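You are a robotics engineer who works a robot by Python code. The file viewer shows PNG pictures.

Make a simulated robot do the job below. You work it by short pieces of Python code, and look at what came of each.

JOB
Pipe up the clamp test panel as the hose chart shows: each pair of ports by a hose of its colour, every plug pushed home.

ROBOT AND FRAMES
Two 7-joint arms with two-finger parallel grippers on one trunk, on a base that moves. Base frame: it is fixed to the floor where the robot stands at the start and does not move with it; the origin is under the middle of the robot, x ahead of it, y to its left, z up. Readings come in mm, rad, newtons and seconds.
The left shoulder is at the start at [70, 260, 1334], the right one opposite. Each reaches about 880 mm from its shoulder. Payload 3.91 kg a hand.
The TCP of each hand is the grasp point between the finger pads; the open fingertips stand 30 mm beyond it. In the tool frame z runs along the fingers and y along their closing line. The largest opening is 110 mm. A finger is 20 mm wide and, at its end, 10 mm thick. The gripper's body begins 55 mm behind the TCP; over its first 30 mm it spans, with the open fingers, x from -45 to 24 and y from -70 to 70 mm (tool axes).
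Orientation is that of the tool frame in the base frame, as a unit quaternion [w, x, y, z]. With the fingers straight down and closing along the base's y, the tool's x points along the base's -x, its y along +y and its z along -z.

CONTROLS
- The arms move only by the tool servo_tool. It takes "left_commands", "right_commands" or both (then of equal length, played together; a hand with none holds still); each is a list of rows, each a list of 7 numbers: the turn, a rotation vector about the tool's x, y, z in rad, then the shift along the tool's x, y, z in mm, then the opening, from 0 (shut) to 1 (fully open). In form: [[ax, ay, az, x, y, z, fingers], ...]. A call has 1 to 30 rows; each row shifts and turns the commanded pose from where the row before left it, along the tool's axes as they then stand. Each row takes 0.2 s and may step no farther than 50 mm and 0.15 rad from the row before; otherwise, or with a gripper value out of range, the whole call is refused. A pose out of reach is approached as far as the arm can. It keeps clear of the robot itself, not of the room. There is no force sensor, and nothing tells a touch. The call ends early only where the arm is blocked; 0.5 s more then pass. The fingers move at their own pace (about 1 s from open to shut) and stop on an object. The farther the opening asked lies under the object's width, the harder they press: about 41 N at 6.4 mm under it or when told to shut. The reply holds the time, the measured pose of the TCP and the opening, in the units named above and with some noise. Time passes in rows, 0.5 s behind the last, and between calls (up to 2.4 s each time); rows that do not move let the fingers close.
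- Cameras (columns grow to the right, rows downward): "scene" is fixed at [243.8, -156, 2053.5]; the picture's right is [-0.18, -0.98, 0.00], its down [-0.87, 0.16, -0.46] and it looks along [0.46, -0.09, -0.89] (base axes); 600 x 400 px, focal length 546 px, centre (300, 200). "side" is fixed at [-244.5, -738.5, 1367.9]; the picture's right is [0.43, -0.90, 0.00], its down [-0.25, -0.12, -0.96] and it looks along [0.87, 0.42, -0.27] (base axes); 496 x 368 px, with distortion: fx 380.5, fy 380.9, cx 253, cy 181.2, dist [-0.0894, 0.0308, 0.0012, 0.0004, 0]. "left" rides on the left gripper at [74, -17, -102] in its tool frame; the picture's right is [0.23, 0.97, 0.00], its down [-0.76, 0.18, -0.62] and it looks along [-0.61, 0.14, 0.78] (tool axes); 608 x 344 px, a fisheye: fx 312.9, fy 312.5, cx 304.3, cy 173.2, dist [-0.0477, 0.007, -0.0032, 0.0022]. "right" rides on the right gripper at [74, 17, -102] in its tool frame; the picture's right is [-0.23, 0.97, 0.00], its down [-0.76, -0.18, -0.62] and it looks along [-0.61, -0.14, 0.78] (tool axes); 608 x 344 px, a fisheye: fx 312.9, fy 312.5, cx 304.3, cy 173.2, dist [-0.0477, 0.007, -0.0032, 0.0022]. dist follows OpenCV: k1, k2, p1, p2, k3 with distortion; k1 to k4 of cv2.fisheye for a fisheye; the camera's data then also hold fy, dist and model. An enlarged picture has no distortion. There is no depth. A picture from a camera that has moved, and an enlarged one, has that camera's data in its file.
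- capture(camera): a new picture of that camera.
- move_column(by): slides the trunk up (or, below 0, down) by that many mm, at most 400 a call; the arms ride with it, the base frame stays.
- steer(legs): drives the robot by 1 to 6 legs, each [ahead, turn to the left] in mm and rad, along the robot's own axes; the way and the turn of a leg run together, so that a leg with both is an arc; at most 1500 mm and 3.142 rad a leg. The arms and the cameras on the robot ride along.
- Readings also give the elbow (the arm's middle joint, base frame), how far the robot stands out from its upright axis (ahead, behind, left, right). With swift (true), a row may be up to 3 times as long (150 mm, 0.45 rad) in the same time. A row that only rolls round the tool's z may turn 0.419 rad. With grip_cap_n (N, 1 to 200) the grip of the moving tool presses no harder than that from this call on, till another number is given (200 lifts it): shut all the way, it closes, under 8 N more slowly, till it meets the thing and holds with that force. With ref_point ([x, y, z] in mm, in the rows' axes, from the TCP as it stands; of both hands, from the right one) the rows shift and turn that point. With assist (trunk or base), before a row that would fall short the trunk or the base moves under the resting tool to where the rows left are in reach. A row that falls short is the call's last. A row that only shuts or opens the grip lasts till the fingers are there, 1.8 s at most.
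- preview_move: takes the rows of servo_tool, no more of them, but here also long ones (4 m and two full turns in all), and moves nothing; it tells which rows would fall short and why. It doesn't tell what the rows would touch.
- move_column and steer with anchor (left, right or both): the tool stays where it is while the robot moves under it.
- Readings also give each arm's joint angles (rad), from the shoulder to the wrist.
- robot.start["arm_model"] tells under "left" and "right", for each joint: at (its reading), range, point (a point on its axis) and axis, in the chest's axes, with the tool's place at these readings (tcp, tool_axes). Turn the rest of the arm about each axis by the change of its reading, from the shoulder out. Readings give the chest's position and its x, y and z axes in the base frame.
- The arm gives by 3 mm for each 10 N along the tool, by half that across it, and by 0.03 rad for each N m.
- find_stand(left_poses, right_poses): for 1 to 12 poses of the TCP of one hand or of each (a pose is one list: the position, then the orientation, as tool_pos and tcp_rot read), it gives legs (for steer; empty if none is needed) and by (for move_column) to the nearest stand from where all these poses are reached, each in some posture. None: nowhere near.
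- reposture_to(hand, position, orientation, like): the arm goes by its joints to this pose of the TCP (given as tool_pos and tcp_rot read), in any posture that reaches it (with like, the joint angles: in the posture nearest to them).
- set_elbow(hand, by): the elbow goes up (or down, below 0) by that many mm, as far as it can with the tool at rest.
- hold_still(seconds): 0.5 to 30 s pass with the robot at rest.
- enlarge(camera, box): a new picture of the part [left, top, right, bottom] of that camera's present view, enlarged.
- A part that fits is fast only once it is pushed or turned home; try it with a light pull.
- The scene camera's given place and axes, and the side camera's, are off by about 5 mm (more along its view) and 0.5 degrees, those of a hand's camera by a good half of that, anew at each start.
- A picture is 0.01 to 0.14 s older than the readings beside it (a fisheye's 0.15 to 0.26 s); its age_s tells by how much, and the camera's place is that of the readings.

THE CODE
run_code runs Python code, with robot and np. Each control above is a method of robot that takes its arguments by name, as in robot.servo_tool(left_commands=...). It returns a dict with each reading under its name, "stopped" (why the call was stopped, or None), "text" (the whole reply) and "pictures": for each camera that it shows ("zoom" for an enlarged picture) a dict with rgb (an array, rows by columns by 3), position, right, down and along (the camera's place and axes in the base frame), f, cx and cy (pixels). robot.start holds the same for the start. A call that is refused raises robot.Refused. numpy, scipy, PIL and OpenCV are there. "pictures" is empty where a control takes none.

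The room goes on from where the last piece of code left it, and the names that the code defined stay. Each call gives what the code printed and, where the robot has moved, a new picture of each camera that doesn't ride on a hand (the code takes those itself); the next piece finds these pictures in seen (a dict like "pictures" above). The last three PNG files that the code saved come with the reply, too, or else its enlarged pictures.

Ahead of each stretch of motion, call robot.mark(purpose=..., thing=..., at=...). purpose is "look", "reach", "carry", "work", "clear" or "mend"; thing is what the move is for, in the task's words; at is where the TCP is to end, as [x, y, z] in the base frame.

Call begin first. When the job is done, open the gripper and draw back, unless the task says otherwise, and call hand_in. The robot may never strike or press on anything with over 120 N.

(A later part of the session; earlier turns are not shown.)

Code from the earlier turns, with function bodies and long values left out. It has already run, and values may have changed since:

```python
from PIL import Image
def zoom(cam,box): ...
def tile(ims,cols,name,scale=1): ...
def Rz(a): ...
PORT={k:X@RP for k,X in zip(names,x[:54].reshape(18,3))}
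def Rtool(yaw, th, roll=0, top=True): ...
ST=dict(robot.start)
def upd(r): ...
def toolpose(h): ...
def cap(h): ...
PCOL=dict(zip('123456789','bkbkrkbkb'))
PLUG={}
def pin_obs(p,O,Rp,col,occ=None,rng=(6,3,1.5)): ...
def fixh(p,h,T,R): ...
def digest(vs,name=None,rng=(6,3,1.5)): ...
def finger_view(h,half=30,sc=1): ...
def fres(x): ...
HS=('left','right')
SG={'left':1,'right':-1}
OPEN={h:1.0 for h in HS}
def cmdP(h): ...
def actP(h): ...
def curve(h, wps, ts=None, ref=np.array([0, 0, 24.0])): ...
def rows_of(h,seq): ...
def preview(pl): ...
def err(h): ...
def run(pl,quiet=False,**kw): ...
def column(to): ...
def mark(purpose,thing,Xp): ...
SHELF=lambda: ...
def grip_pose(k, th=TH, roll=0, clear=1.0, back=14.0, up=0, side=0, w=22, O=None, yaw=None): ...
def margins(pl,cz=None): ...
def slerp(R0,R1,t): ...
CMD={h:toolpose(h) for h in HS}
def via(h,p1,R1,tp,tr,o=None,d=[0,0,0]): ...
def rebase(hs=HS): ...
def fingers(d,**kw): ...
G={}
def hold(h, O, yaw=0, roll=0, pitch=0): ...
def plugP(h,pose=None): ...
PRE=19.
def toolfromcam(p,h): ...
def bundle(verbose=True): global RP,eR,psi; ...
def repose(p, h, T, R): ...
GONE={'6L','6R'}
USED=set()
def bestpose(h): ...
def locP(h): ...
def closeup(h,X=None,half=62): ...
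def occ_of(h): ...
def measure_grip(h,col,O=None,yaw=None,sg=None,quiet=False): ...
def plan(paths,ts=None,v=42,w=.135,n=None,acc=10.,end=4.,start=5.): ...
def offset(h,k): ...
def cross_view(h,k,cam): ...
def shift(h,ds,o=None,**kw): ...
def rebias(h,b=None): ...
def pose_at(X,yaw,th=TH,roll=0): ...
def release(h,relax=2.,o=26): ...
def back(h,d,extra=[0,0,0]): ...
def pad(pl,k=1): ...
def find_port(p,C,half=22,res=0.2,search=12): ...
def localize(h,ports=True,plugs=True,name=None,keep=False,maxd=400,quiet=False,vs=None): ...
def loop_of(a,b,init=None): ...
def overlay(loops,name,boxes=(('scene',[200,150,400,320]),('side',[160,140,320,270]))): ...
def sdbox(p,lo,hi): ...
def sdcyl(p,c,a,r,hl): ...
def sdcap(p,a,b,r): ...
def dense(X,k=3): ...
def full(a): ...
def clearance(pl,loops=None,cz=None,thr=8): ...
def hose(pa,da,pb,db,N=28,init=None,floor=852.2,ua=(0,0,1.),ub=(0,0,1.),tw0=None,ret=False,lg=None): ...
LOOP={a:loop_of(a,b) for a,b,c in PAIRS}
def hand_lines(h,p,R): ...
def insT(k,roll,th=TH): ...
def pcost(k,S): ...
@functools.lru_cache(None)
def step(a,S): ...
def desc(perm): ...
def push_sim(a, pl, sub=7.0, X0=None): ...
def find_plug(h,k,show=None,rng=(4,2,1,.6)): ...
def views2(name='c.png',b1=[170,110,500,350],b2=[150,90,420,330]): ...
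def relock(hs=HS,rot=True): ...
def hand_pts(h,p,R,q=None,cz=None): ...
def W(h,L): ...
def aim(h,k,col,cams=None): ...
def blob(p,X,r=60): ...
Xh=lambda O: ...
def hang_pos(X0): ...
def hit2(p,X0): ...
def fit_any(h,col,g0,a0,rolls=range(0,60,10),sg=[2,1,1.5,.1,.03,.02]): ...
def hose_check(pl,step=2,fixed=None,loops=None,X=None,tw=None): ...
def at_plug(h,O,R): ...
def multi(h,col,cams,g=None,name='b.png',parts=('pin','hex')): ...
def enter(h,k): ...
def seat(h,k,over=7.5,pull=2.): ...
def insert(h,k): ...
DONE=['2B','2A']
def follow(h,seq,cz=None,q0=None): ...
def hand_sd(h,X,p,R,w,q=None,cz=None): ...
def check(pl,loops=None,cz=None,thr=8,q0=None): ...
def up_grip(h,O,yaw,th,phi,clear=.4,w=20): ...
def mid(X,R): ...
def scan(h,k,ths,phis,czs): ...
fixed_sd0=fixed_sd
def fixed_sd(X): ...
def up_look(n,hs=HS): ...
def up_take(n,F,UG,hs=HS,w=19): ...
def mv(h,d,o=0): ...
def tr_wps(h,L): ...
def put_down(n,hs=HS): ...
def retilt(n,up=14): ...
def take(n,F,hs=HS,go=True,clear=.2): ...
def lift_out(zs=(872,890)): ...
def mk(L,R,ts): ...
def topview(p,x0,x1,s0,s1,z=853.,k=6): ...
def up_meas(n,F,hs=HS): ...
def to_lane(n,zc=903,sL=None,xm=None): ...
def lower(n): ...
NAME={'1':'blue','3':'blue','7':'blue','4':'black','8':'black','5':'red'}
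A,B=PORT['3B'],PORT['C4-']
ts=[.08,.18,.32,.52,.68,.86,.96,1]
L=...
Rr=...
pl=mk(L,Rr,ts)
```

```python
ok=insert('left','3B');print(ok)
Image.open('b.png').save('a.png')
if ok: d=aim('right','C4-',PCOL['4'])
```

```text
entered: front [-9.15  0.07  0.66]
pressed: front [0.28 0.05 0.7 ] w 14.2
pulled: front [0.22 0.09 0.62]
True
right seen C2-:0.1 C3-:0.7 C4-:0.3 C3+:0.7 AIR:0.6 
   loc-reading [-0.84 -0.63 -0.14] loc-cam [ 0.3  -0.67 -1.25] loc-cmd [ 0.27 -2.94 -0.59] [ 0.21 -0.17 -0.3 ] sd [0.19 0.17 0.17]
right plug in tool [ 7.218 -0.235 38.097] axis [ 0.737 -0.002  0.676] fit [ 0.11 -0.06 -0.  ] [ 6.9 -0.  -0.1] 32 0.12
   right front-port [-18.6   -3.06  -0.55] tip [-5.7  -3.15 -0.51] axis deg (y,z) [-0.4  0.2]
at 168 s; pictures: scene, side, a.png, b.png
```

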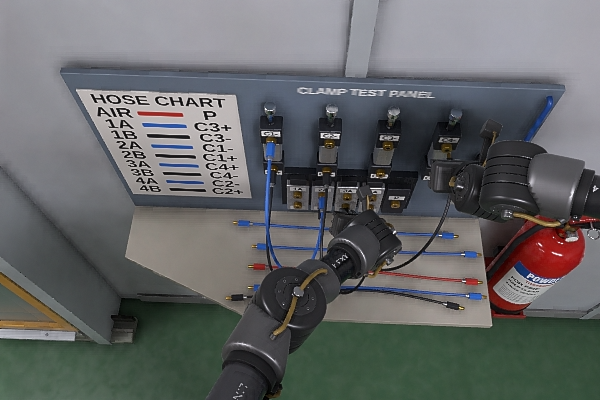

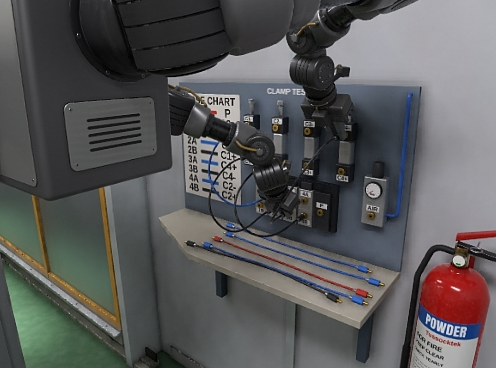

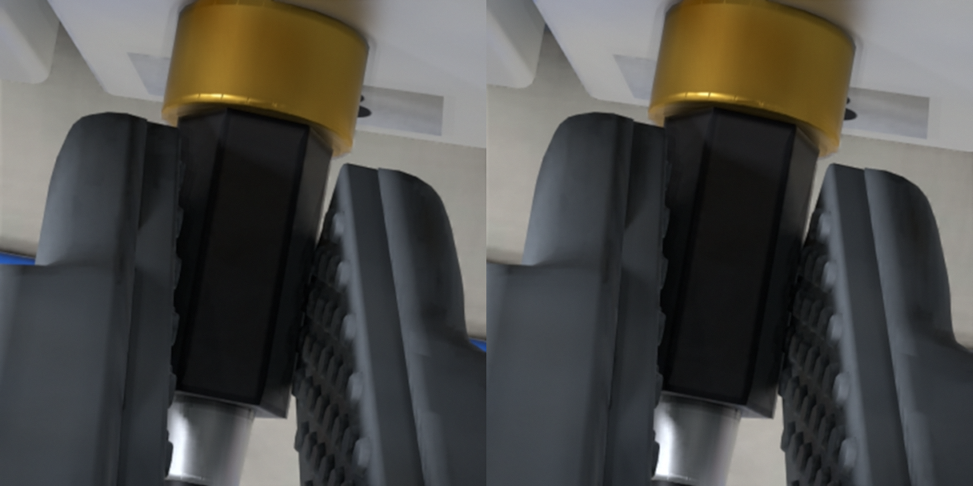

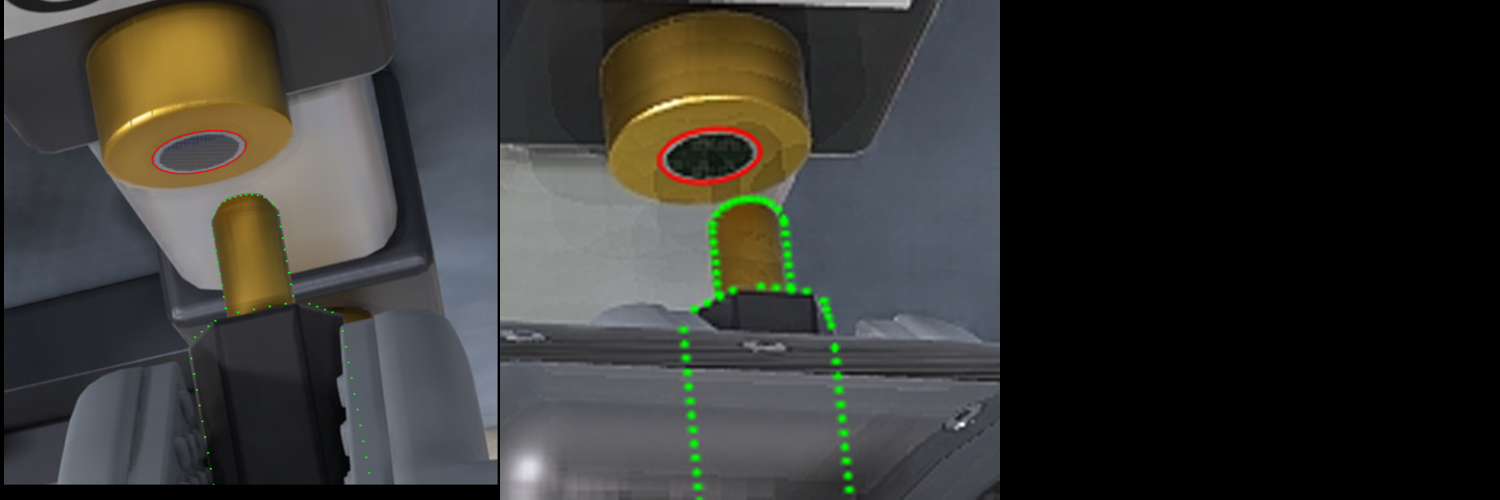

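```python
ok=insert('right','C4-');print(ok)
if ok: DONE.append('3B')
print('cols phi 0,8,15,22 x cz 1300,1340,1380: margin/fixed/loops')
scan('left','1L',(-10,0,10),(8,15,22),(1300,1340,1380))
scan('right','1R',(-25,-15,-5,5),(8,15,22,28),(1300,1340,1380))
```

```text
entered: front [-8.11  0.4  -0.17]
pressed: front [ 0.69 -0.33  0.56] w 13.9
pulled: front [ 0.52 -0.27  0.27]
True
cols phi 0,8,15,22 x cz 1300,1340,1380: margin/fixed/loops
l 1L  -10 -0.11/ -7/ 21 -0.19/ -7/ 23 -0.08/ -7/ 52 |  0.32/  4/ 48  0.26/  4/ 30 -0.03/  4/ 34 |  0.44/ 16/ 69  0.48/ 16/ 63  0.17/ 16/ 52
l 1L    0 -0.14/ -6/-15 -0.09/ -6/ -9 -0.09/ -6/ 26 |  0.28/  5/ 17  0.16/  5/ -4  0.16/  5/ 31 | -0.41/  4/-11 -0.49/  4/-20 -0.47/  4/-16
l 1L   10 -0.08/ -5/-30 -0.11/ -5/-25 -0.07/ -5/ -2 |  0.27/ -2/-19 -0.01/  5/-26  0.15/  6/  9 |  0.43/ 18/ 11  0.51/ 18/ 13  0.29/ 17/ 17
r 1R  -25  0.39/-21/ 99  0.33/-21/ 99  0.00/-21/ 99 |  0.38/-15/ 99  0.38/-15/ 99  0.31/-15/ 99 |  0.44/ -3/ 99  0.50/ -3/ 99  0.54/ -3/ 99 |  0.53/  3/ 99  0.60/  3/ 99  0.68/  3/ 99
r 1R  -15  0.37/-15/ 87  0.34/-15/ 79  0.06/-15/ 92 |  0.40/-10/ 99  0.42/-10/ 99  0.19/-10/ 99 |  0.45/ -2/ 99  0.50/ -2/ 99  0.58/ -2/ 99 |  0.52/  2/ 99  0.60/  2/ 99  0.70/  2/ 99
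r 1R   -5  0.35/-19/ 50  0.33/-19/ 46  0.00/-19/ 54 |  0.39/-10/ 72  0.44/-10/ 76  0.32/-10/ 87 |  0.46/ -3/ 73  0.50/ -3/ 83  0.57/ -3/ 95 |  0.53/  7/ 77  0.59/  7/ 88  0.69/  7/ 92
r 1R    5  0.35/-19/ 22  0.02/-19/ 21 -0.06/-19/ 17 |  0.37/ -9/ 28  0.41/ -9/ 33  0.16/ -9/ 31 |  0.42/ -3/ 51  0.47/ -3/ 60  0.55/ -3/ 67 |  0.48/  4/ 74  0.56/  4/ 80  0.66/  4/ 93
at 171 s; pictures: scene, side, b.png
```

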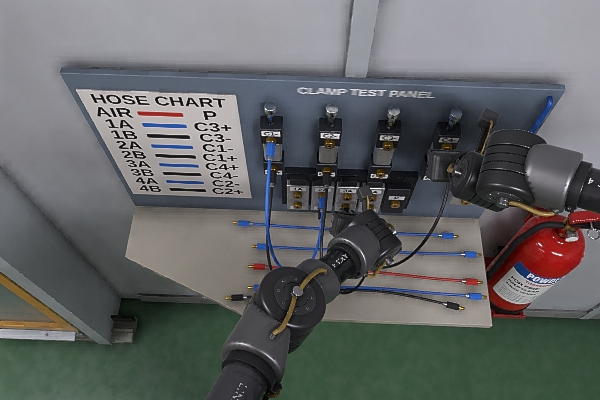

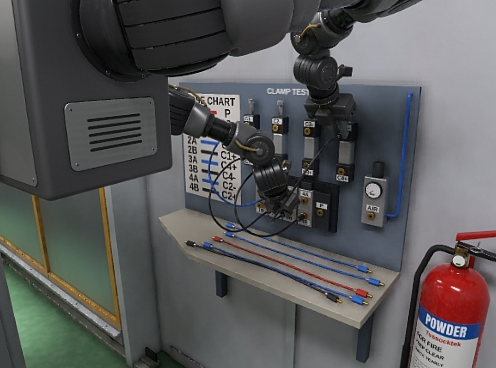

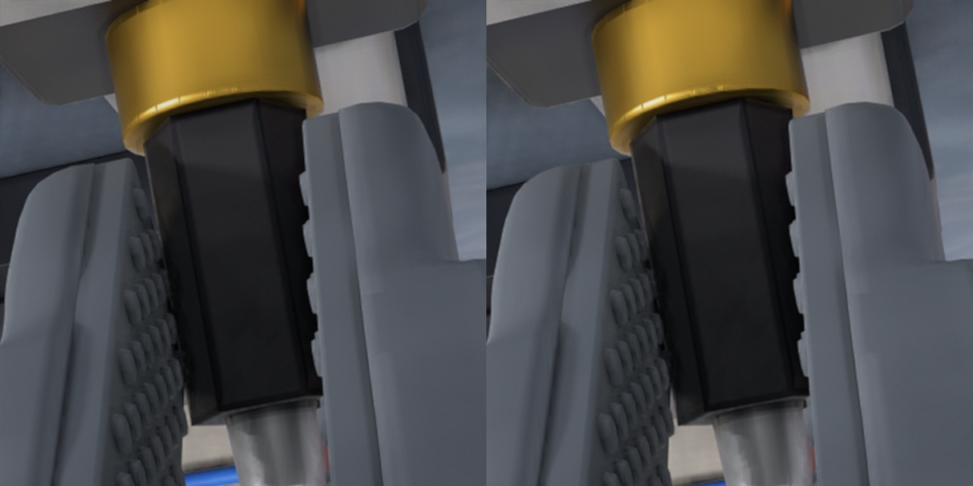

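```python
scan('right','1R',(12,20,28,36,42),(12,17,22),(1300,1340,1380))
scan('left','1L',(-5,5,12),(17,19,22),(1320,1360,1400))
tile([zoom('side',[330,130,430,290])['rgb'],zoom('scene',[380,130,520,260])['rgb']],2,'a.png',1.3)
```

```text
r 1R   12  0.32/-17/  7  0.25/-17/  2 -0.03/-17/  0 |  0.36/ -9/  6  0.40/ -9/ 10  0.26/ -9/ 12 |  0.39/ -4/ 13  0.44/ -4/ 19  0.51/ -4/ 28
r 1R   20  0.12/-10/-22 -0.03/-10/-22 -0.08/-10/-27 |  0.30/-10/ -2  0.32/-10/ -6 -0.02/-10/-20 |  0.32/ -1/ -8  0.38/ -1/ -6  0.39/ -1/ -7
r 1R   28 -0.06/ -4/-36 -0.10/ -4/-30 -0.16/ -4/-35 |  0.10/ -7/-35 -0.04/ -7/-36 -0.09/ -7/-31 |  0.27/ -2/-25  0.26/ -2/-30  0.23/ -2/  8
r 1R   36 -0.13/  2/-17 -0.17/  2/-15 -0.22/  2/-12 | -0.07/  7/-17 -0.12/  7/-16 -0.18/  7/-19 | -0.02/  7/-19 -0.08/  7/-20  0.25/  7/ -1
r 1R   42 -0.15/ -1/-11 -0.19/ -1/-11 -0.31/ -1/ -6 | -0.15/ -1/-12 -0.17/ -1/ -7 -0.10/ -1/ -6 | -0.09/ -1/-10  0.35/ -1/ -1 -0.05/ -1/-19
l 1L   -5  0.23/  8/ 46  0.24/  8/ 39 -0.01/  8/ 36 |  0.45/ 12/ 53  0.15/ 12/ 37  0.20/ 12/ 42 |  0.48/ 18/ 48  0.42/ 18/ 42  0.19/ 18/ 29
l 1L    5  0.26/  9/ 16  0.23/  9/ 19 -0.01/  9/ 15 |  0.46/ 13/ 26  0.17/ 13/ 26  0.22/ 13/ 18 |  0.49/ 18/ 34  0.45/ 18/ 37  0.21/ 18/ 24
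l 1L   12  0.17/ -2/-18  0.24/  9/  8 -0.02/  9/  4 |  0.41/  7/ -3  0.20/  6/ 10  0.18/ 13/  9 |  0.46/ 18/  3  0.39/ 17/  6  0.23/ 18/  8
at 171 s; pictures: a.png
```

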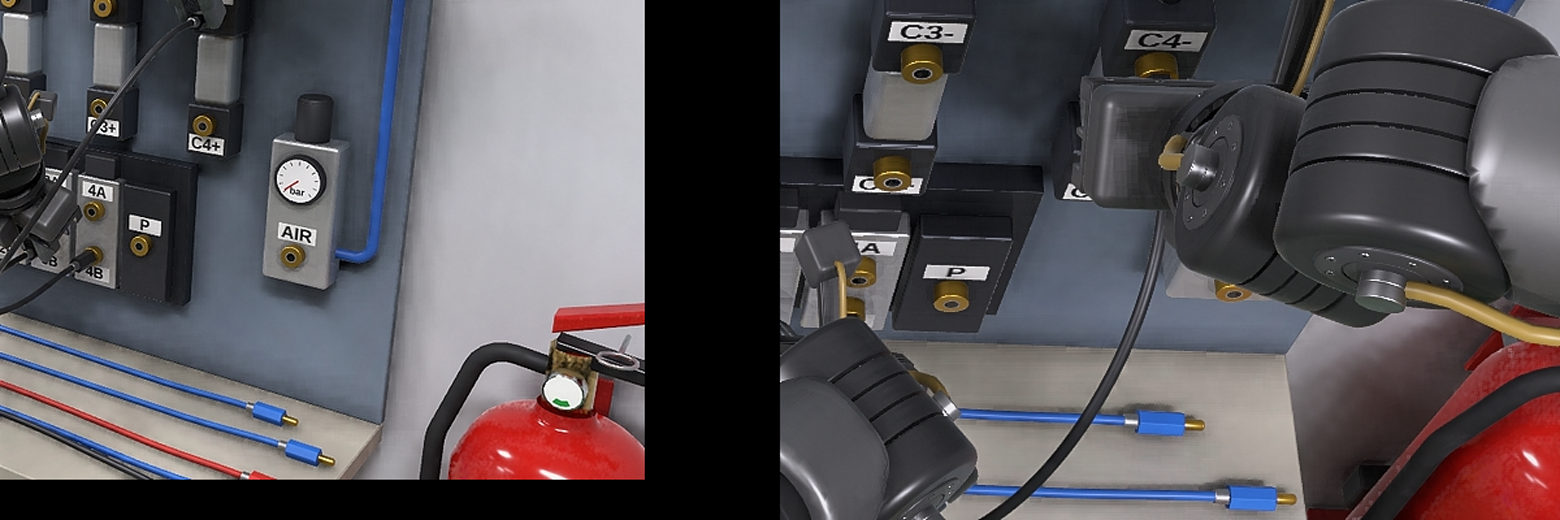

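```python
_f0=fixed_sd0
def fixed_sd0(X):
    D=[875.5-X[:,0],sdbox(X,[611,-523,800],[880,327,SHELF()])]
    for i in '1234': c=PORT['C'+i+'+'];D.append(sdbox(X,[c[0]+9.5,c[1]-21,1088],[880,c[1]+21,1300]))
    c=PORT['1B'];D.append(sdbox(X,[c[0]+9.5,-326,925],[880,c[1]+26,1065]));D.append(sdbox(X,[865,-345,915],[880,-45,1082]));c=PORT['AIR'];D.append(sdbox(X,[c[0]+9,c[1]-31,983],[880,c[1]+31,1160]));D.append(sdbox(X,[c[0]-1,c[1]-25,1045],[880,c[1]+25,1100]))
    for k,c in PORT.items(): D.append(sdcap(X,c+[6,0,0],c+[12,0,0],9) if k not in USED else sdcap(X,c-[30,0,0],c+[12,0,0],8))
    return np.min(D,0)
scan('left','1L',(-5,3,10),(22,25,28),(1385,1405,1425))
scan('right','1R',(-8,0,6),(22,25,28),(1385,1405,1425))
print(np.round(LOOP['3B'][::3]))
```

```text
l 1L   -5  0.13/ 18/ 32  0.21/ 18/ 30 -0.01/ 18/ 29 |  0.46/ 23/ 35  0.22/ 23/ 31  0.16/ 23/ 25 |  0.61/ 30/ 32  0.49/ 30/ 30  0.25/ 30/ 27
l 1L    3  0.22/ 18/ 38  0.21/ 18/ 31 -0.01/ 18/ 33 |  0.47/ 23/ 49  0.27/ 23/ 45  0.17/ 23/ 37 |  0.61/ 29/ 58  0.48/ 29/ 56  0.25/ 29/ 52
l 1L   10  0.26/ 18/ 15  0.23/ 18/ 10 -0.01/ 18/  6 |  0.48/ 24/ 20  0.32/ 24/ 17  0.20/ 24/ 10 |  0.62/ 30/ 23  0.50/ 30/ 21  0.32/ 30/ 18
r 1R   -8  0.59/  3/ 99  0.61/  3/ 99  0.48/  3/ 99 |  0.65/  4/ 99  0.70/  4/ 99  0.62/  4/ 99 |  0.71/  8/ 99  0.76/  8/ 99  0.72/  8/ 99
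r 1R    0 -0.51/ 14/-24 -0.51/ 14/-36 -0.54/ 14/-26 | -1.79/ 18/-25 -1.80/ 18/-19 -1.84/ 18/-17 | -3.07/ 14/ 14 -3.19/ 14/ 61 -3.19/ 14/ 33
r 1R    6  0.56/  4/ 62  0.58/  4/ 72  0.47/  4/ 80 |  0.61/  5/ 74  0.68/  5/ 83  0.62/  5/ 85 |  0.67/  8/ 86  0.74/  8/ 91  0.72/  8/ 90
[[ 797. -188.  959.]
 [ 750. -195.  962.]
 [ 709. -215.  976.]
 [ 680. -243. 1001.]
 [ 666. -273. 1037.]
 [ 667. -299. 1077.]
 [ 680. -320. 1118.]
 [ 704. -336. 1157.]
 [ 737. -347. 1190.]
 [ 781. -353. 1209.]]
at 171 s; pictures: none, as the robot has not moved
```

```python
def up_grip(h,O,yaw,th,phi,clear=.4,w=20):
    R=Rtool(np.degrees(yaw),th,-SG[h]*phi);a=Rz(yaw)[:,0];t=np.radians(abs(th))+1e-3
    cs=np.array([[sx*10,sy*(w/2+8.5),30] for sx in(1,-1) for sy in(1,-1)])@R.T;c=R@np.array([10. if th<=0 else -10.,0,30])
    dz=SHELF()+clear-(cs[:,2].min()-c[2])-O[2];dep=-dz;off=np.clip((dep/np.tan(t)-dep*np.tan(t))/2,0,9.5) if abs(th)>10 else 9.5
    zc_=R[:,2]-a*(R[:,2]@a);zc_/=np.linalg.norm(zc_)
    return O-(13.5+(off if th>0 else -off))*a+zc_*dz/zc_[2]-c,R
def release2(hs=HS,relax=2.2,o=26):
    pl={}
    for h in hs: p,R=cmdP(h);p=p+[relax,0,0];pl[h]=[(p,R,0),(p,R,o)]
    mark('clear','plugs',pl[hs[0]][0][0]);run(pl,quiet=True)
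    for h in hs: G.pop(h,None);print(h,'opened',ST[h+'_gripper_width'])
release2()
UG={'left':(2,24),'right':(0,24)}
g={h:up_grip(h,*PLUG['1'+h[0].upper()],*UG[h],w=19) for h in HS}
al=lambda h,d:(g[h][0]-d*g[h][1][:,2],g[h][1],19)
Lw=[(*back('left',38),26),(*pose_at([715,-208,1070],0,40,8),24),(*pose_at([625,-150,1140],5,36,-4),22),(*pose_at([615,-10,1150],30,28,-16),22),(*pose_at([690,75,1050],65,12,-22),20),al('left',75),al('left',15)]
Rw=[(*back('right',38),26),(*pose_at([765,-385,1255],-5,38,3),24),(*pose_at([735,-440,1200],-25,28,10),22),(*pose_at([725,-460,1100],-55,14,18),22),(*pose_at([750,-448,995],-80,4,23),20),al('right',75),al('right',15)]
ts=[.07,.2,.35,.53,.72,.91,1]
pl=pad(plan({'left':Lw,'right':Rw},ts=ts),2);print(len(pl['left']),preview(pl));check(pl)
```

```text
left opened 26.1
right opened 26.1
27 every row is in reach
left margin 0.04@4 panel 28@24 q [ 1.1  0.  -2.1  0.3 -0.6  0.1  0.4] near: 
right margin 0.31@6 panel 9@23 q [ 1.1  0.3 -1.7  0.7 -0.7 -0.3  0.4] near: 
hand-hand 88 at 5
at 172 s; pictures: scene, side
```

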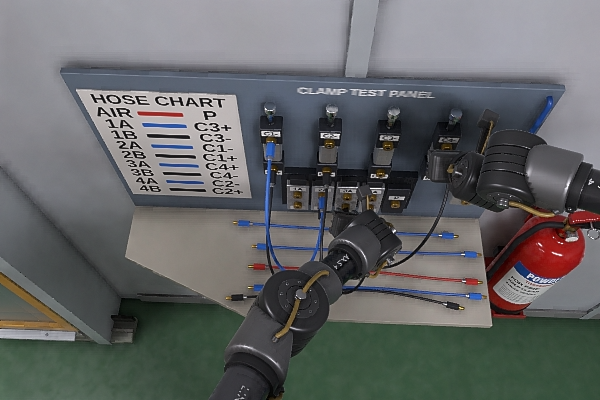

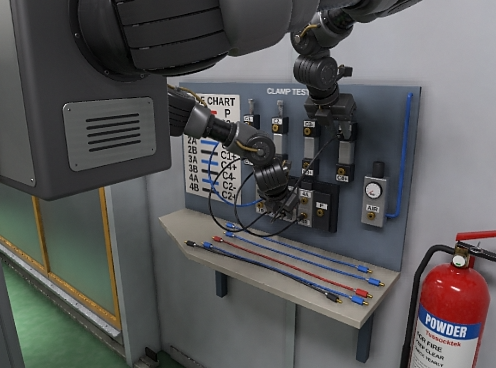

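```python
Rw[4]=(*pose_at([735,-448,985],-80,4,23),20);Rw[5]=(al('right',62)[0]+[-14,0,-6],g['right'][1],19);Rw[6]=(al('right',16)[0]+[-3,0,0],g['right'][1],19)
pl=pad(plan({'left':Lw,'right':Rw},ts=ts),2);t=preview(pl);print(len(pl['left']),t);check(pl)
M,Q=follow('right',pl['right']);fs=[int(fixed_sd(np.delete(hand_pts('right',p,R,q),range(38,50),0)).min()) for (p,R,o),q in zip(pl['right'],Q)];print(fs)
if t.startswith('every') and min(fs)>=10:
    mark('reach','blue hose',pl['left'][-1][0]);run(pl);F=up_look('1');views2('c.png',[380,130,520,260],[300,150,420,300])
```

```text
27 every row is in reach
left margin 0.04@4 panel 28@24 q [ 1.1  0.  -2.1  0.3 -0.6  0.1  0.4] near: 
right margin 0.31@6 panel 13@24 q [ 1.1  0.3 -1.7  0.8 -0.7 -0.3  0.4] near: 
hand-hand 87 at 5
[68, 81, 94, 102, 107, 110, 109, 107, 100, 91, 86, 83, 84, 90, 87, 79, 73, 69, 62, 53, 43, 28, 22, 14, 13, 13, 13]
left rows 27 t 177.9 err [-2.11  2.38 -0.17  0.01  0.3   0.12] w 19.0 q [ 1.16  0.07 -2.1   0.37 -0.6   0.09  0.51] chest z 1425.5
right rows 27 t 177.9 err [-1.08  1.02  0.17  0.12 -0.06  0.03] w 19.0 q [ 1.18  0.29 -1.93  0.8  -0.64 -0.22  0.62] chest z 1425.5
left seen 1L:2.6 3L:1.1 7L:0.1 
   loc-reading [ 0.73 -0.65  0.79] loc-cam [0.38 1.45 0.26] loc-cmd [-1.32  1.75  0.64] [0.1  0.15 0.02] sd [0.27 0.28 0.27]
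right seen 1R:0.1 
   loc-reading [0.91 0.74 0.41] loc-cam [-0.73 -1.39 -0.49] loc-cmd [-0.16  1.72  0.58] [-0.01 -0.07  0.12] sd [0.38 0.27 0.42]
1L moved [-0.37 -0.38  0.  ] yaw 89.1 74 0.12
1R moved [-0.08  0.09  0.01] yaw -90.7 82 0.15
at 178 s; pictures: scene, side, a.png, c.png
```

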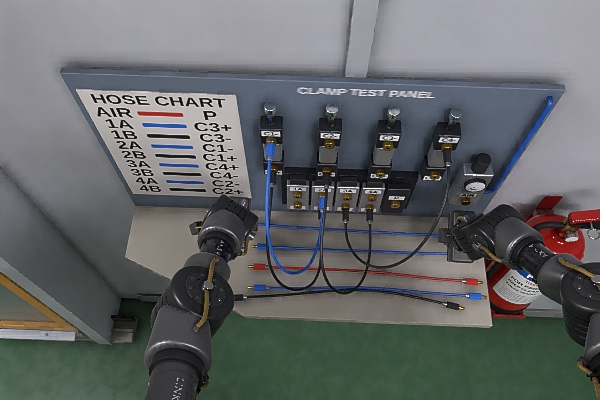

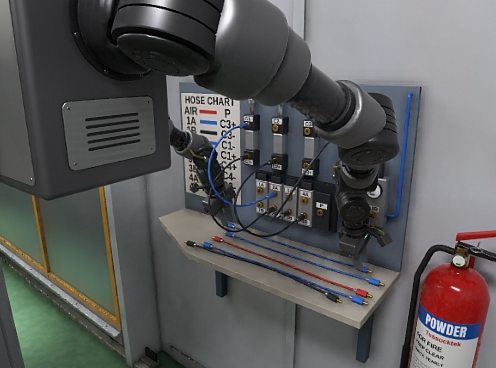

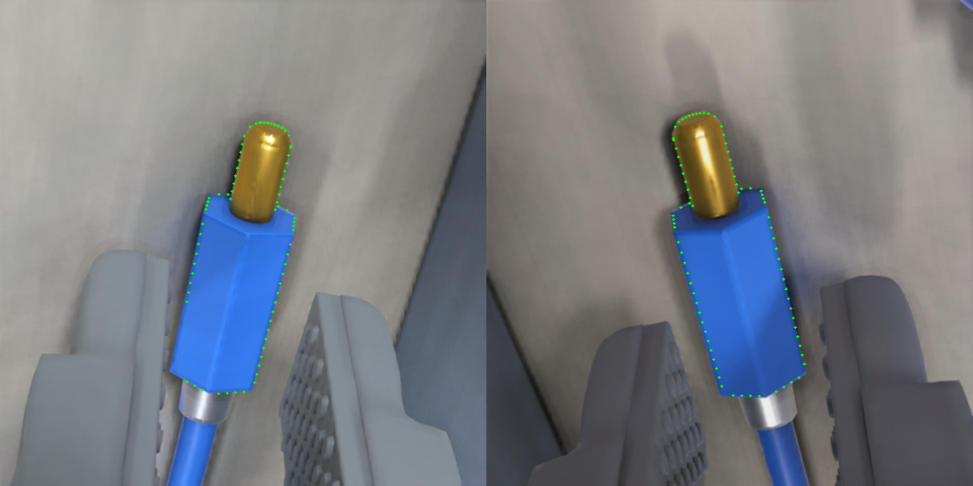

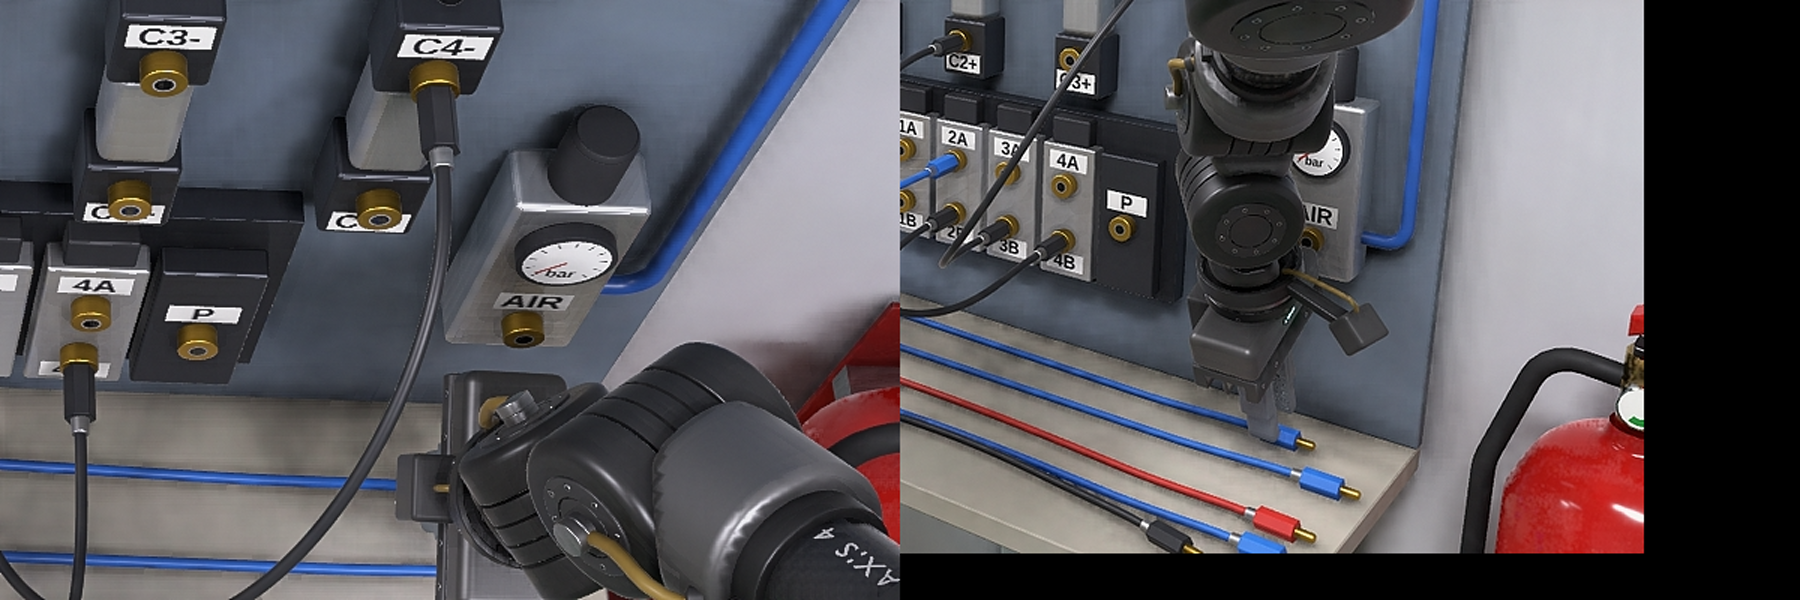

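```python
def up_take(n,F,UG,hs=HS,w=19,clear=-.5,extra=.4):
    relock(hs);ug={h:up_grip(h,*F[h][0],*UG[h],clear=clear,w=w) for h in hs}
    pl=pad(plan({h:[(*ug[h],w)] for h in hs},n=3))
    for h in hs: p=ug[h][0]+ug[h][1][:,2]*(2.6*np.tan(np.radians(UG[h][1]))+extra);pl[h]+=[(p,ug[h][1],0),(p,ug[h][1],0)]
    t=preview(pl);print(t)
    if t.startswith('every'): mark('reach',NAME[n]+' hose',ug[hs[0]][0]);run(pl);up_meas(n,F,hs)
up_take('1',F,UG,clear=-.9)
```

```text
every row is in reach
left rows 6 t 180.8 err [ 0.3  -5.17 12.67 -0.82 -0.51  0.05] w 0.0 q [ 0.9  -0.04 -0.07  0.27 -0.   -0.74 -1.54] chest z 1426.3
right rows 6 t 180.8 err [-2.38 -3.49  3.46  0.3  -0.38 -0.36] w 12.2 q [ 1.14  0.21 -1.95  0.6  -0.6  -0.11  0.57] chest z 1426.3
Traceback (most recent call last):
  File "code118", line 7, in <module>
    up_take('1',F,UG,clear=-.9)
    ~~~~~~~^^^^^^^^^^^^^^^^^^^^
  File "code118", line 6, in up_take
    if t.startswith('every'): mark('reach',NAME[n]+' hose',ug[hs[0]][0]);run(pl);up_meas(n,F,hs)
                                                                                 ~~~~~~~^^^^^^^^
  File "code103", line 5, in up_meas
    G[h],o=fit_any(h,PCOL[n],g0,a0,rolls=range(-30,31,15),sg=[1.5,1,.6,.1,.02,.02]);ims.append(o['big']);print('   lifted by',np.round(plugP(h,locP(h))[0]-O,1))
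           ~~~~~~~^^^^^^^^^^^^^^^^^^^^^^^^^^^^^^^^^^^^^^^^^^^^^^^^^^^^^^^^^^^^^^^^^
  File "code62", line 8, in fit_any
    sc,ro,o=min(res,key=lambda t:t[0]);g=((o['O']-T)@R,R.T@o['R']);print(h,'roll',ro,'plug in tool',g[0],'axis',g[1][:,0],'rms',round(o['rms'],2),'sd',o['sd']);return g,o
            ~~~^^^^^^^^^^^^^^^^^^^^^^^
ValueError: min() iterable argument is empty
at 181 s; pictures: scene, side, 1326_zoom.png, 1327_zoom.png, 1329_zoom.png
```

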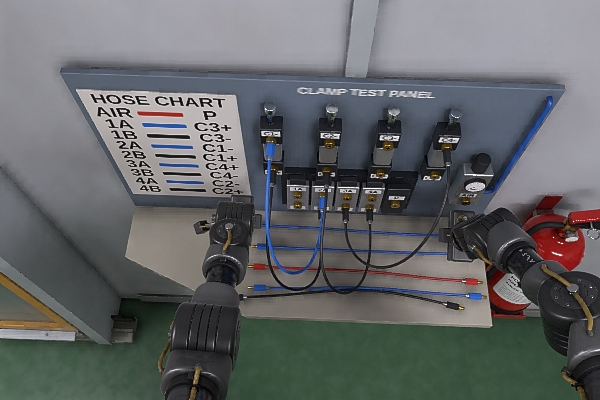

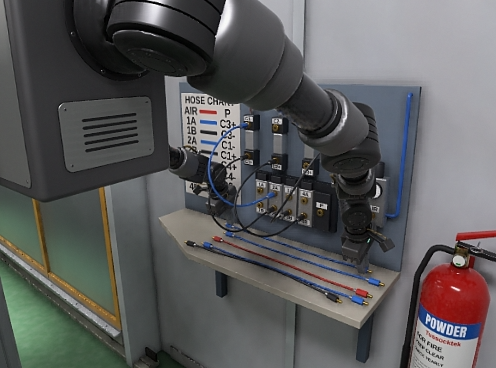

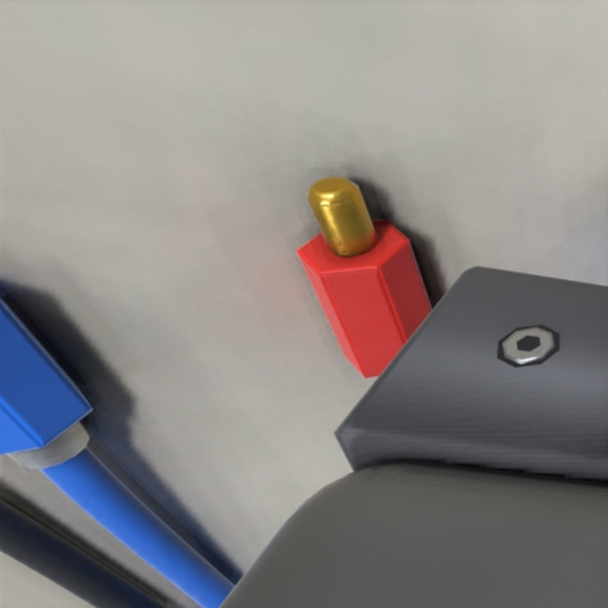

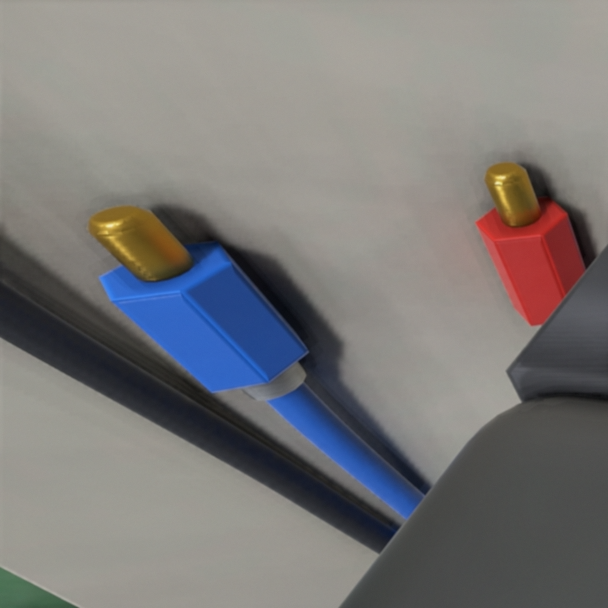

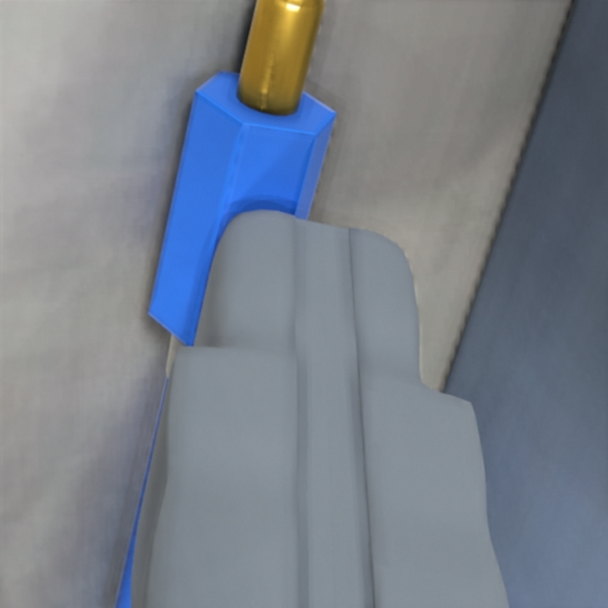

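```python
GONE.discard('1L')
print(ST['text'])
for h in HS: localize(h)
F2=find_plug('left','1L');up_meas('1',F,('right',));a=np.array(Image.open('a.png'))
tile([F2[1],a[:,:a.shape[1]//2],zoom('side',[165,150,275,260])['rgb'],cap('left')['rgb']],2,'a.png')
print(np.round(locP('left')[0]+30*locP('left')[1][:,2],1))
```

```text
time: 0.0
left_tool_pos: [317.0, 4.6, 1398.2]
left_tcp_rot: [0.0, 0.0, 1.0, 0.0]
left_gripper_width: 110.2
left_joint angles: [2.747, 0.087, -1.81, 1.937, -0.855, 1.023, -2.608]
left_elbow: [222.4, 263.8, 1679.9]
right_tool_pos: [415.1, -502.6, 1407.5]
right_tcp_rot: [0.0, 0.001, 1.0, 0.0]
right_gripper_width: 110.2
right_joint angles: [-0.195, 2.56, 0.188, 1.588, -1.389, 0.958, 1.888]
right_elbow: [163.1, -462.5, 1641.3]
trunk travel left (down, up): [-844.0, 96.0]
robot x, y, heading: [-3.4, -0.6, -0.002]
stands out: [463.0, 284.0, 334.0, 572.0]
chest position: [0.7, 0.5, 1334.2]
chest axes: [[1.0, 0.0, -0.0001], [0.0, 1.0, 0.0002], [0.0001, -0.0002, 1.0]]
left seen 1L:4.4 3L:0.9 5L:6.1 7L:2.2 
   loc-reading [ 1.29  0.06 -0.21] loc-cam [2.44 1.51 0.36] loc-cmd [ 1.66 -5.13 12.5 ] [-0.84 -0.69 -0.07] sd [0.26 0.29 0.32]
right seen 1R:0.5 
   loc-reading [0.01 0.65 0.53] loc-cam [-0.89 -2.5  -1.2 ] loc-cmd [-2.35 -2.84  4.01] [ 0.31 -0.44 -0.41] sd [0.38 0.28 0.41]
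1L moved [-1.88 -0.6  -0.  ] yaw 86.8 55 0.12
right roll -30 plug in tool [11.105 -0.689 33.025] axis [1.    0.    0.012] rms 0.04 sd [0.237 0.367 0.439 0.069 0.011 0.014]
   lifted by [0.7 1.  0.3]
[837.2  44.7 867. ]
at 181 s; pictures: a.png
```

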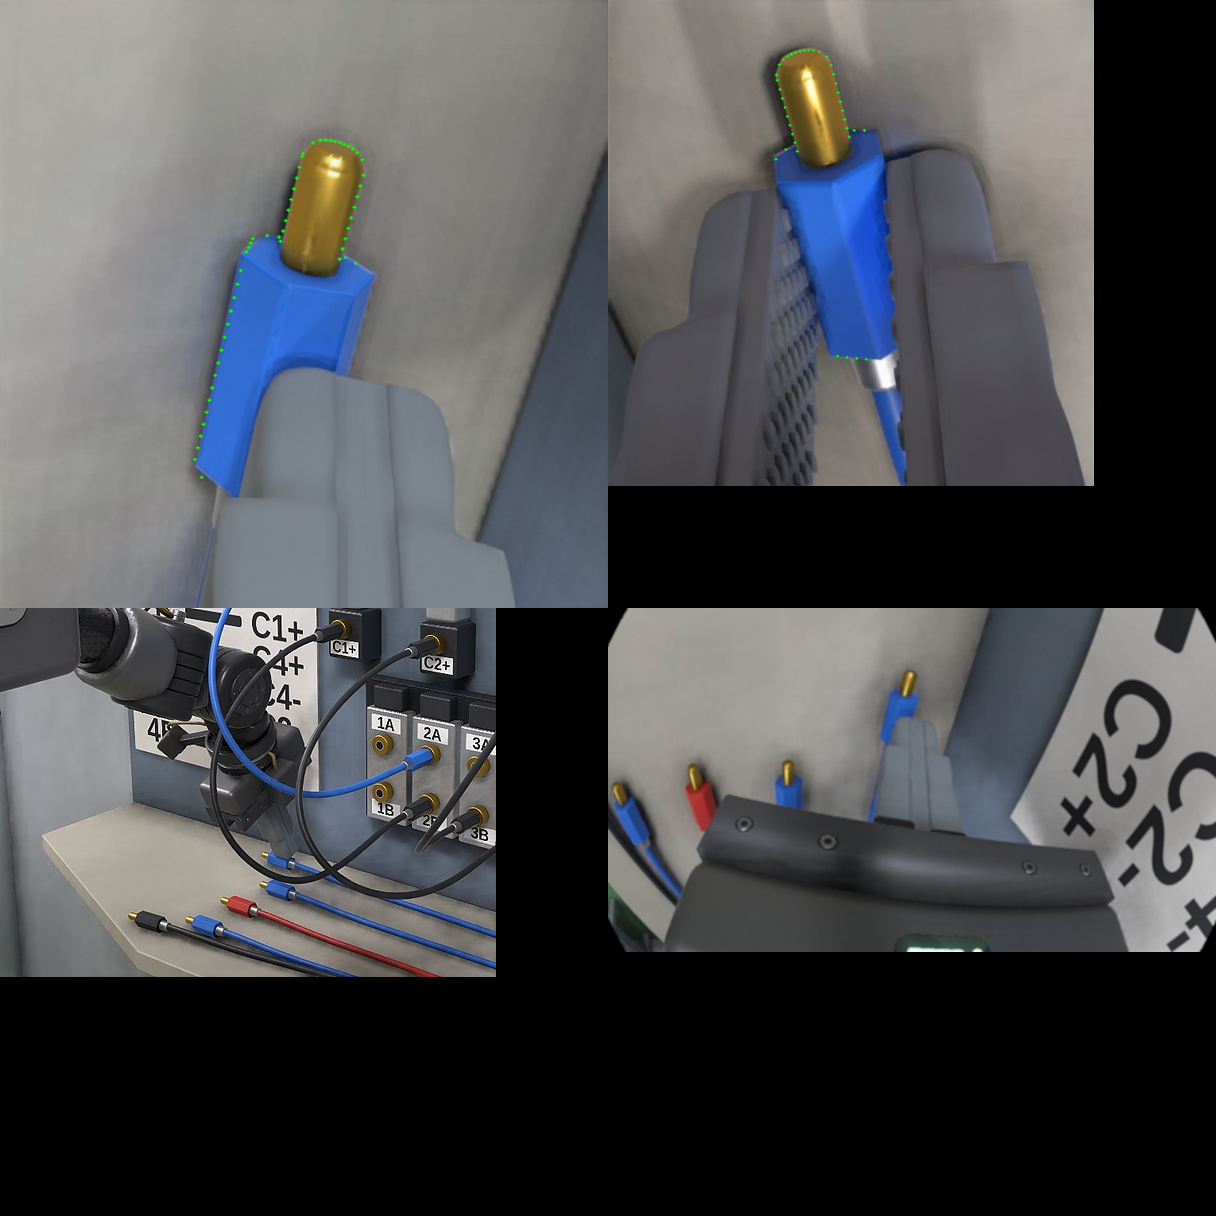

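```python
pL,RL=cmdP('left');pR,RR=cmdP('right')
pl={'left':[(pL+[-2,-2,17],RL,0),(pL+[-6,-1,21],RL,19),(pL+[-8,0,21],RL,19)],'right':[(pR+[-1,-1,2],RR,19),(pR+[-1,-1,3],RR,19),(pR-9*RR[:,2],RR,19)]}
t=preview(pl);print(t)
if t.startswith('every'):
    mark('mend','blue hose',pl['left'][-1][0]);run(pl);G.pop('right',None);GONE.discard('1R')
    r=upd(robot.move_column(by=-35.,anchor='both'));print(r['text'])
    for h in HS: print(h,np.round(err(h),1));CMD[h]=toolpose(h)
    F=up_look('1')
```

```text
every row is in reach
STOPPED stopped in row 1 (left hand): the arm was blocked; the commanded pose is now the measured one
time: 181.6
left_tool_pos: [816.8, -124.5, 893.8]
left_tcp_rot: [0.159, 0.762, 0.613, 0.136]
left_gripper_width: 0.0
left_joint angles: [0.887, -0.047, 0.021, 0.297, 0.061, -0.763, -1.651]
left_elbow: [472.6, -55.1, 1211.7]
right_tool_pos: [698.0, -602.8, 885.9]
right_tcp_rot: [0.13, -0.61, 0.765, -0.162]
right_gripper_width: 19.0
right_joint angles: [1.147, 0.218, -1.951, 0.614, -0.607, -0.112, 0.565]
right_elbow: [401.2, -607.2, 1259.4]
left joints allow a turn about the tool's z of: [1.745, -4.712]
right joints allow a turn about the tool's z of: [6.283, -4.014]
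trunk travel left (down, up): [-935.0, 5.0]
robot x, y, heading: [55.6, -227.9, -0.173]
stands out: [763.0, 284.0, 334.0, 392.0]
chest position: [53.1, -227.8, 1424.7]
chest axes: [[0.9852, -0.1714, 0.002], [0.1714, 0.9852, 0.0005], [-0.0021, -0.0002, 1.0]]
stopped in row 1 (left hand): the arm was blocked; the commanded pose is now the measured one
Traceback (most recent call last):
  File "code120", line 5, in <module>
    mark('mend','blue hose',pl['left'][-1][0]);run(pl);G.pop('right',None);GONE.discard('1R')
                                               ~~~^^^^
  File "code24", line 52, in run
    raise RuntimeError('stopped')
RuntimeError: stopped
at 182 s; pictures: scene, side
```

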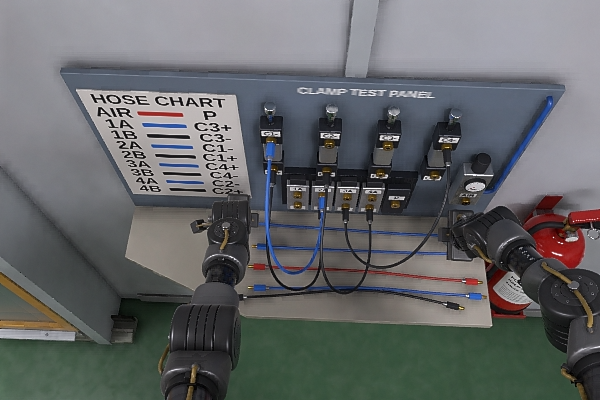

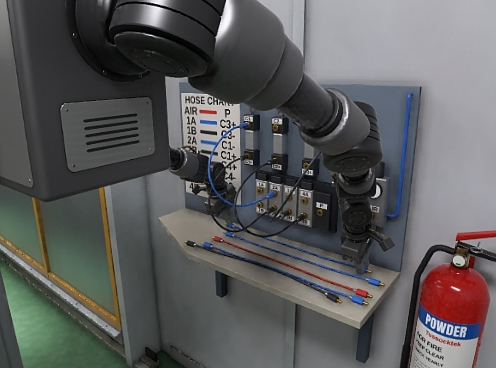

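```python
G.pop('right',None);GONE.discard('1R')
OPEN['left']=0.;OPEN['right']=19/110
for h in HS: localize(h);print(np.round(locP(h)[0]+30*locP(h)[1][:,2],1))
pL,RL=cmdP('left');pR,RR=cmdP('right')
pl={'left':[(pL+[-2,0,5],RL,0),(pL+[-7,1,9],RL,19),(pL+[-9,2,9],RL,19)],'right':[(pR-3*RR[:,2],RR,19),(pR-7*RR[:,2],RR,19),(pR-8*RR[:,2],RR,19)]}
print(preview(pl));check(pl)
tile([zoom('side',[130,110,290,270])['rgb'],zoom('scene',[150,170,300,400])['rgb'],closeup('left',half=70)['rgb'],closeup('right',half=70)['rgb']],2,'a.png')
```

```text
left seen 1L:1.1 3L:1.4 5L:1.4 7L:0.8 
   loc-reading [-0.09 -1.1  -0.07] loc-cam [-1.38 -0.71  0.08] loc-cmd [ 0.02 -1.15 -0.02] [-0.15 -0.3   0.  ] sd [0.24 0.24 0.23]
[837.   50.5 866.4]
right seen 1R:0.3 
   loc-reading [-0.34 -0.32 -0.57] loc-cam [ 0.23 -0.95  0.25] loc-cmd [-0.37 -0.31 -0.58] [0.04 0.09 0.03] sd [0.37 0.28 0.41]
[ 821.6 -441.7  857.9]
every row is in reach
left margin 0.35@0 panel 22@0 q [ 0.8 -0.  -0.   0.6  0.  -0.9 -1.6] near: 
right margin 0.62@0 panel 10@0 q [ 1.1  0.3 -1.8  0.7 -0.7 -0.2  0.5] near: 
hand-hand 386 at 0
at 182 s; pictures: scene, side, a.png
```

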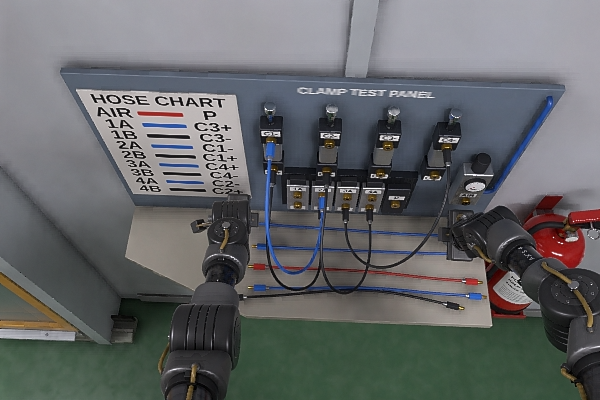

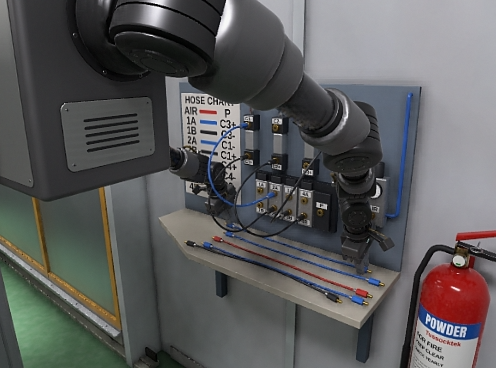

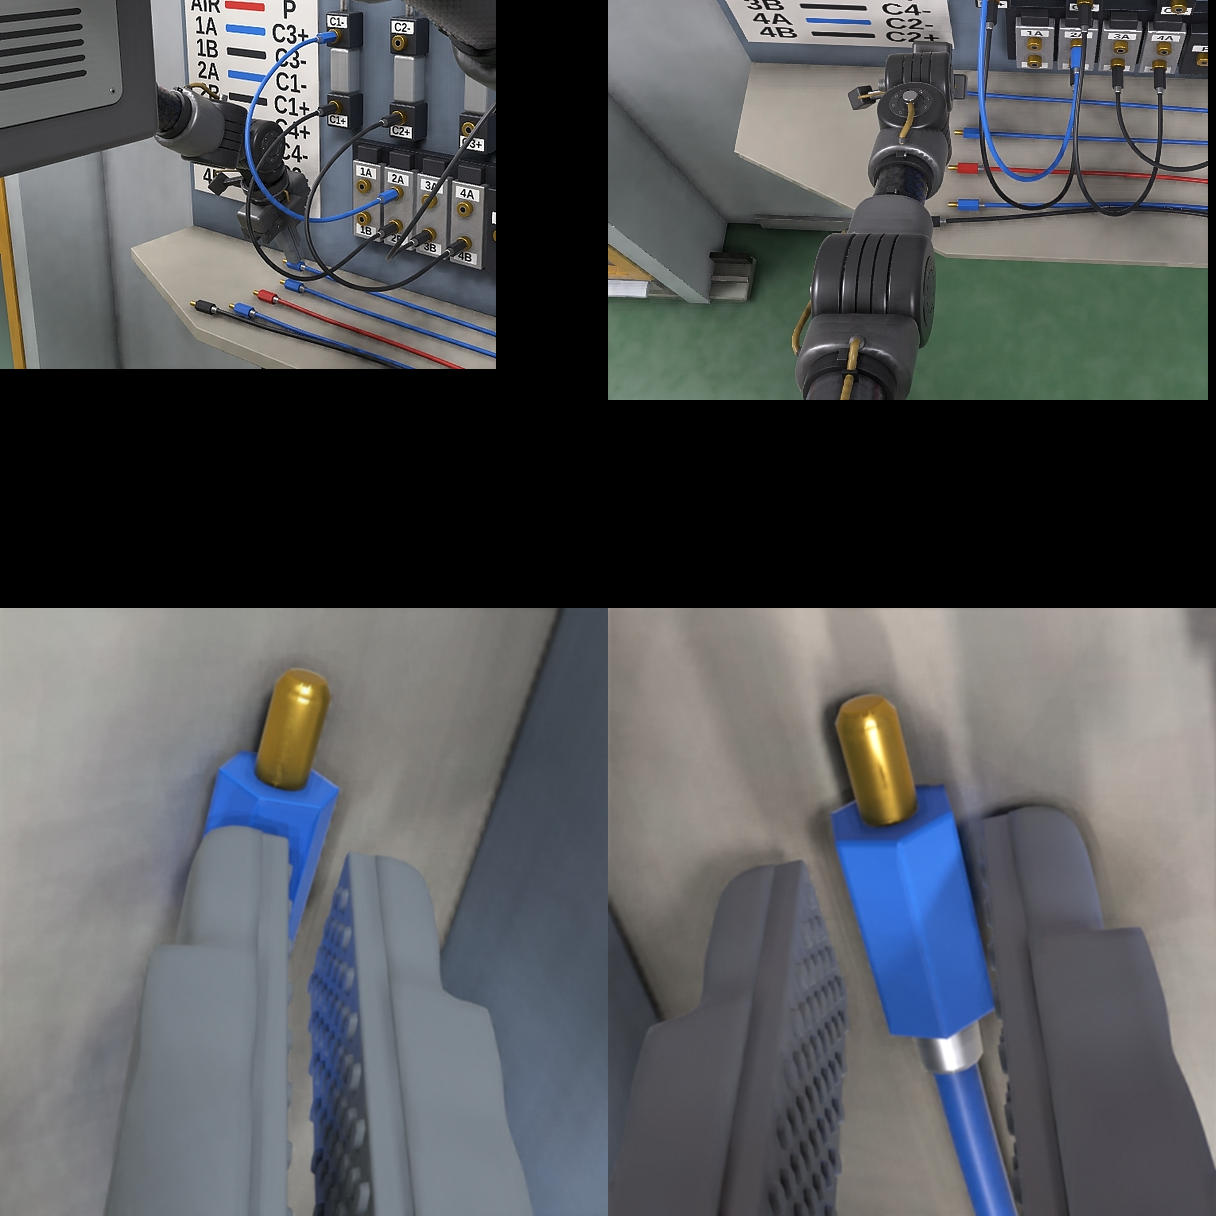

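```python
pl={'left':[(pL+[-2,0,5],RL,10),(pL+[-7,0,9],RL,21),(pL+[-9,0,9],RL,21)],'right':[(pR-3*RR[:,2],RR,19),(pR-7*RR[:,2],RR,19),(pR-8*RR[:,2]+[-1,0,0],RR,19)]}
mark('mend','blue hose',pl['left'][-1][0]);run(pl)
r=upd(robot.move_column(by=-35.,anchor='both'));print(r['text'])
for h in HS: print(h,np.round(err(h),1));CMD[h]=toolpose(h)
F=up_look('1')
```

```text
left rows 3 t 182.8 err [ 2.72 -1.18 -5.3   0.12  0.01  0.19] w 21.1 q [ 0.77 -0.05  0.01  0.56  0.09 -0.91 -1.67] chest z 1425.1
right rows 3 t 182.8 err [ 0.85  0.47 -2.63  0.23  0.1   0.05] w 19.0 q [ 1.16  0.26 -1.94  0.7  -0.62 -0.16  0.58] chest z 1425.1
time: 184.1
left_tool_pos: [810.5, -124.3, 897.5]
left_tcp_rot: [0.158, 0.761, 0.614, 0.137]
left_gripper_width: 21.1
left_joint angles: [0.724, -0.07, 0.023, 0.763, 0.147, -1.061, -1.744]
left_elbow: [434.1, -54.5, 1130.4]
right_tool_pos: [694.8, -601.8, 890.8]
right_tcp_rot: [0.131, -0.61, 0.765, -0.16]
right_gripper_width: 19.0
right_joint angles: [1.23, 0.321, -1.92, 0.862, -0.681, -0.216, 0.63]
right_elbow: [399.9, -643.8, 1258.2]
trunk travel left (down, up): [-900.0, 40.0]
robot x, y, heading: [55.5, -227.9, -0.173]
stands out: [758.0, 284.0, 334.0, 431.0]
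chest position: [54.3, -227.9, 1391.2]
chest axes: [[0.9851, -0.1719, -0.0002], [0.1719, 0.9851, 0.0001], [0.0002, -0.0001, 1.0]]
left [ 2.8 -1.1 -5.3  0.1  0.   0.2]
right [ 0.9  0.4 -2.4  0.2  0.1  0. ]
left seen 3L:0.9 7L:0.4 
   loc-reading [-1.03  0.73  1.36] loc-cam [-2.52 -0.42 -2.06] loc-cmd [-1.02  0.73  1.37] [ 0.05 -0.03 -0.12] sd [0.28 0.3  0.3 ]
right seen 1R:1.3 
   loc-reading [ 2.33 -1.13  0.33] loc-cam [ 2.23 -1.74  0.24] loc-cmd [ 2.36 -1.15  0.34] [-0.05 -0.09 -0.04] sd [0.38 0.3  0.41]
Traceback (most recent call last):
  File "code122", line 5, in <module>
    F=up_look('1')
  File "code76", line 8, in up_look
    F={h:find_plug(h,n+h[0].upper()) for h in hs};tile([F[h][1] for h in hs],2,'a.png',.8);return F
         ~~~~~~~~~^^^^^^^^^^^^^^^^^^
  File "code51", line 6, in find_plug
    a=toP(o['R'][:,0]);print(k,'moved',np.round(toP(o['O'])-O,2),'yaw',round(np.degrees(np.arctan2(a[1],a[0])),1),o['n'],round(o['rms'],2));return [toP(o['O']),np.arctan2(a[1],a[0])],o['big']
          ~^^^^^
TypeError: 'NoneType' object is not subscriptable
at 184 s; pictures: scene, side, 1369_zoom.png, 1371_zoom.png, 1373_zoom.png
```

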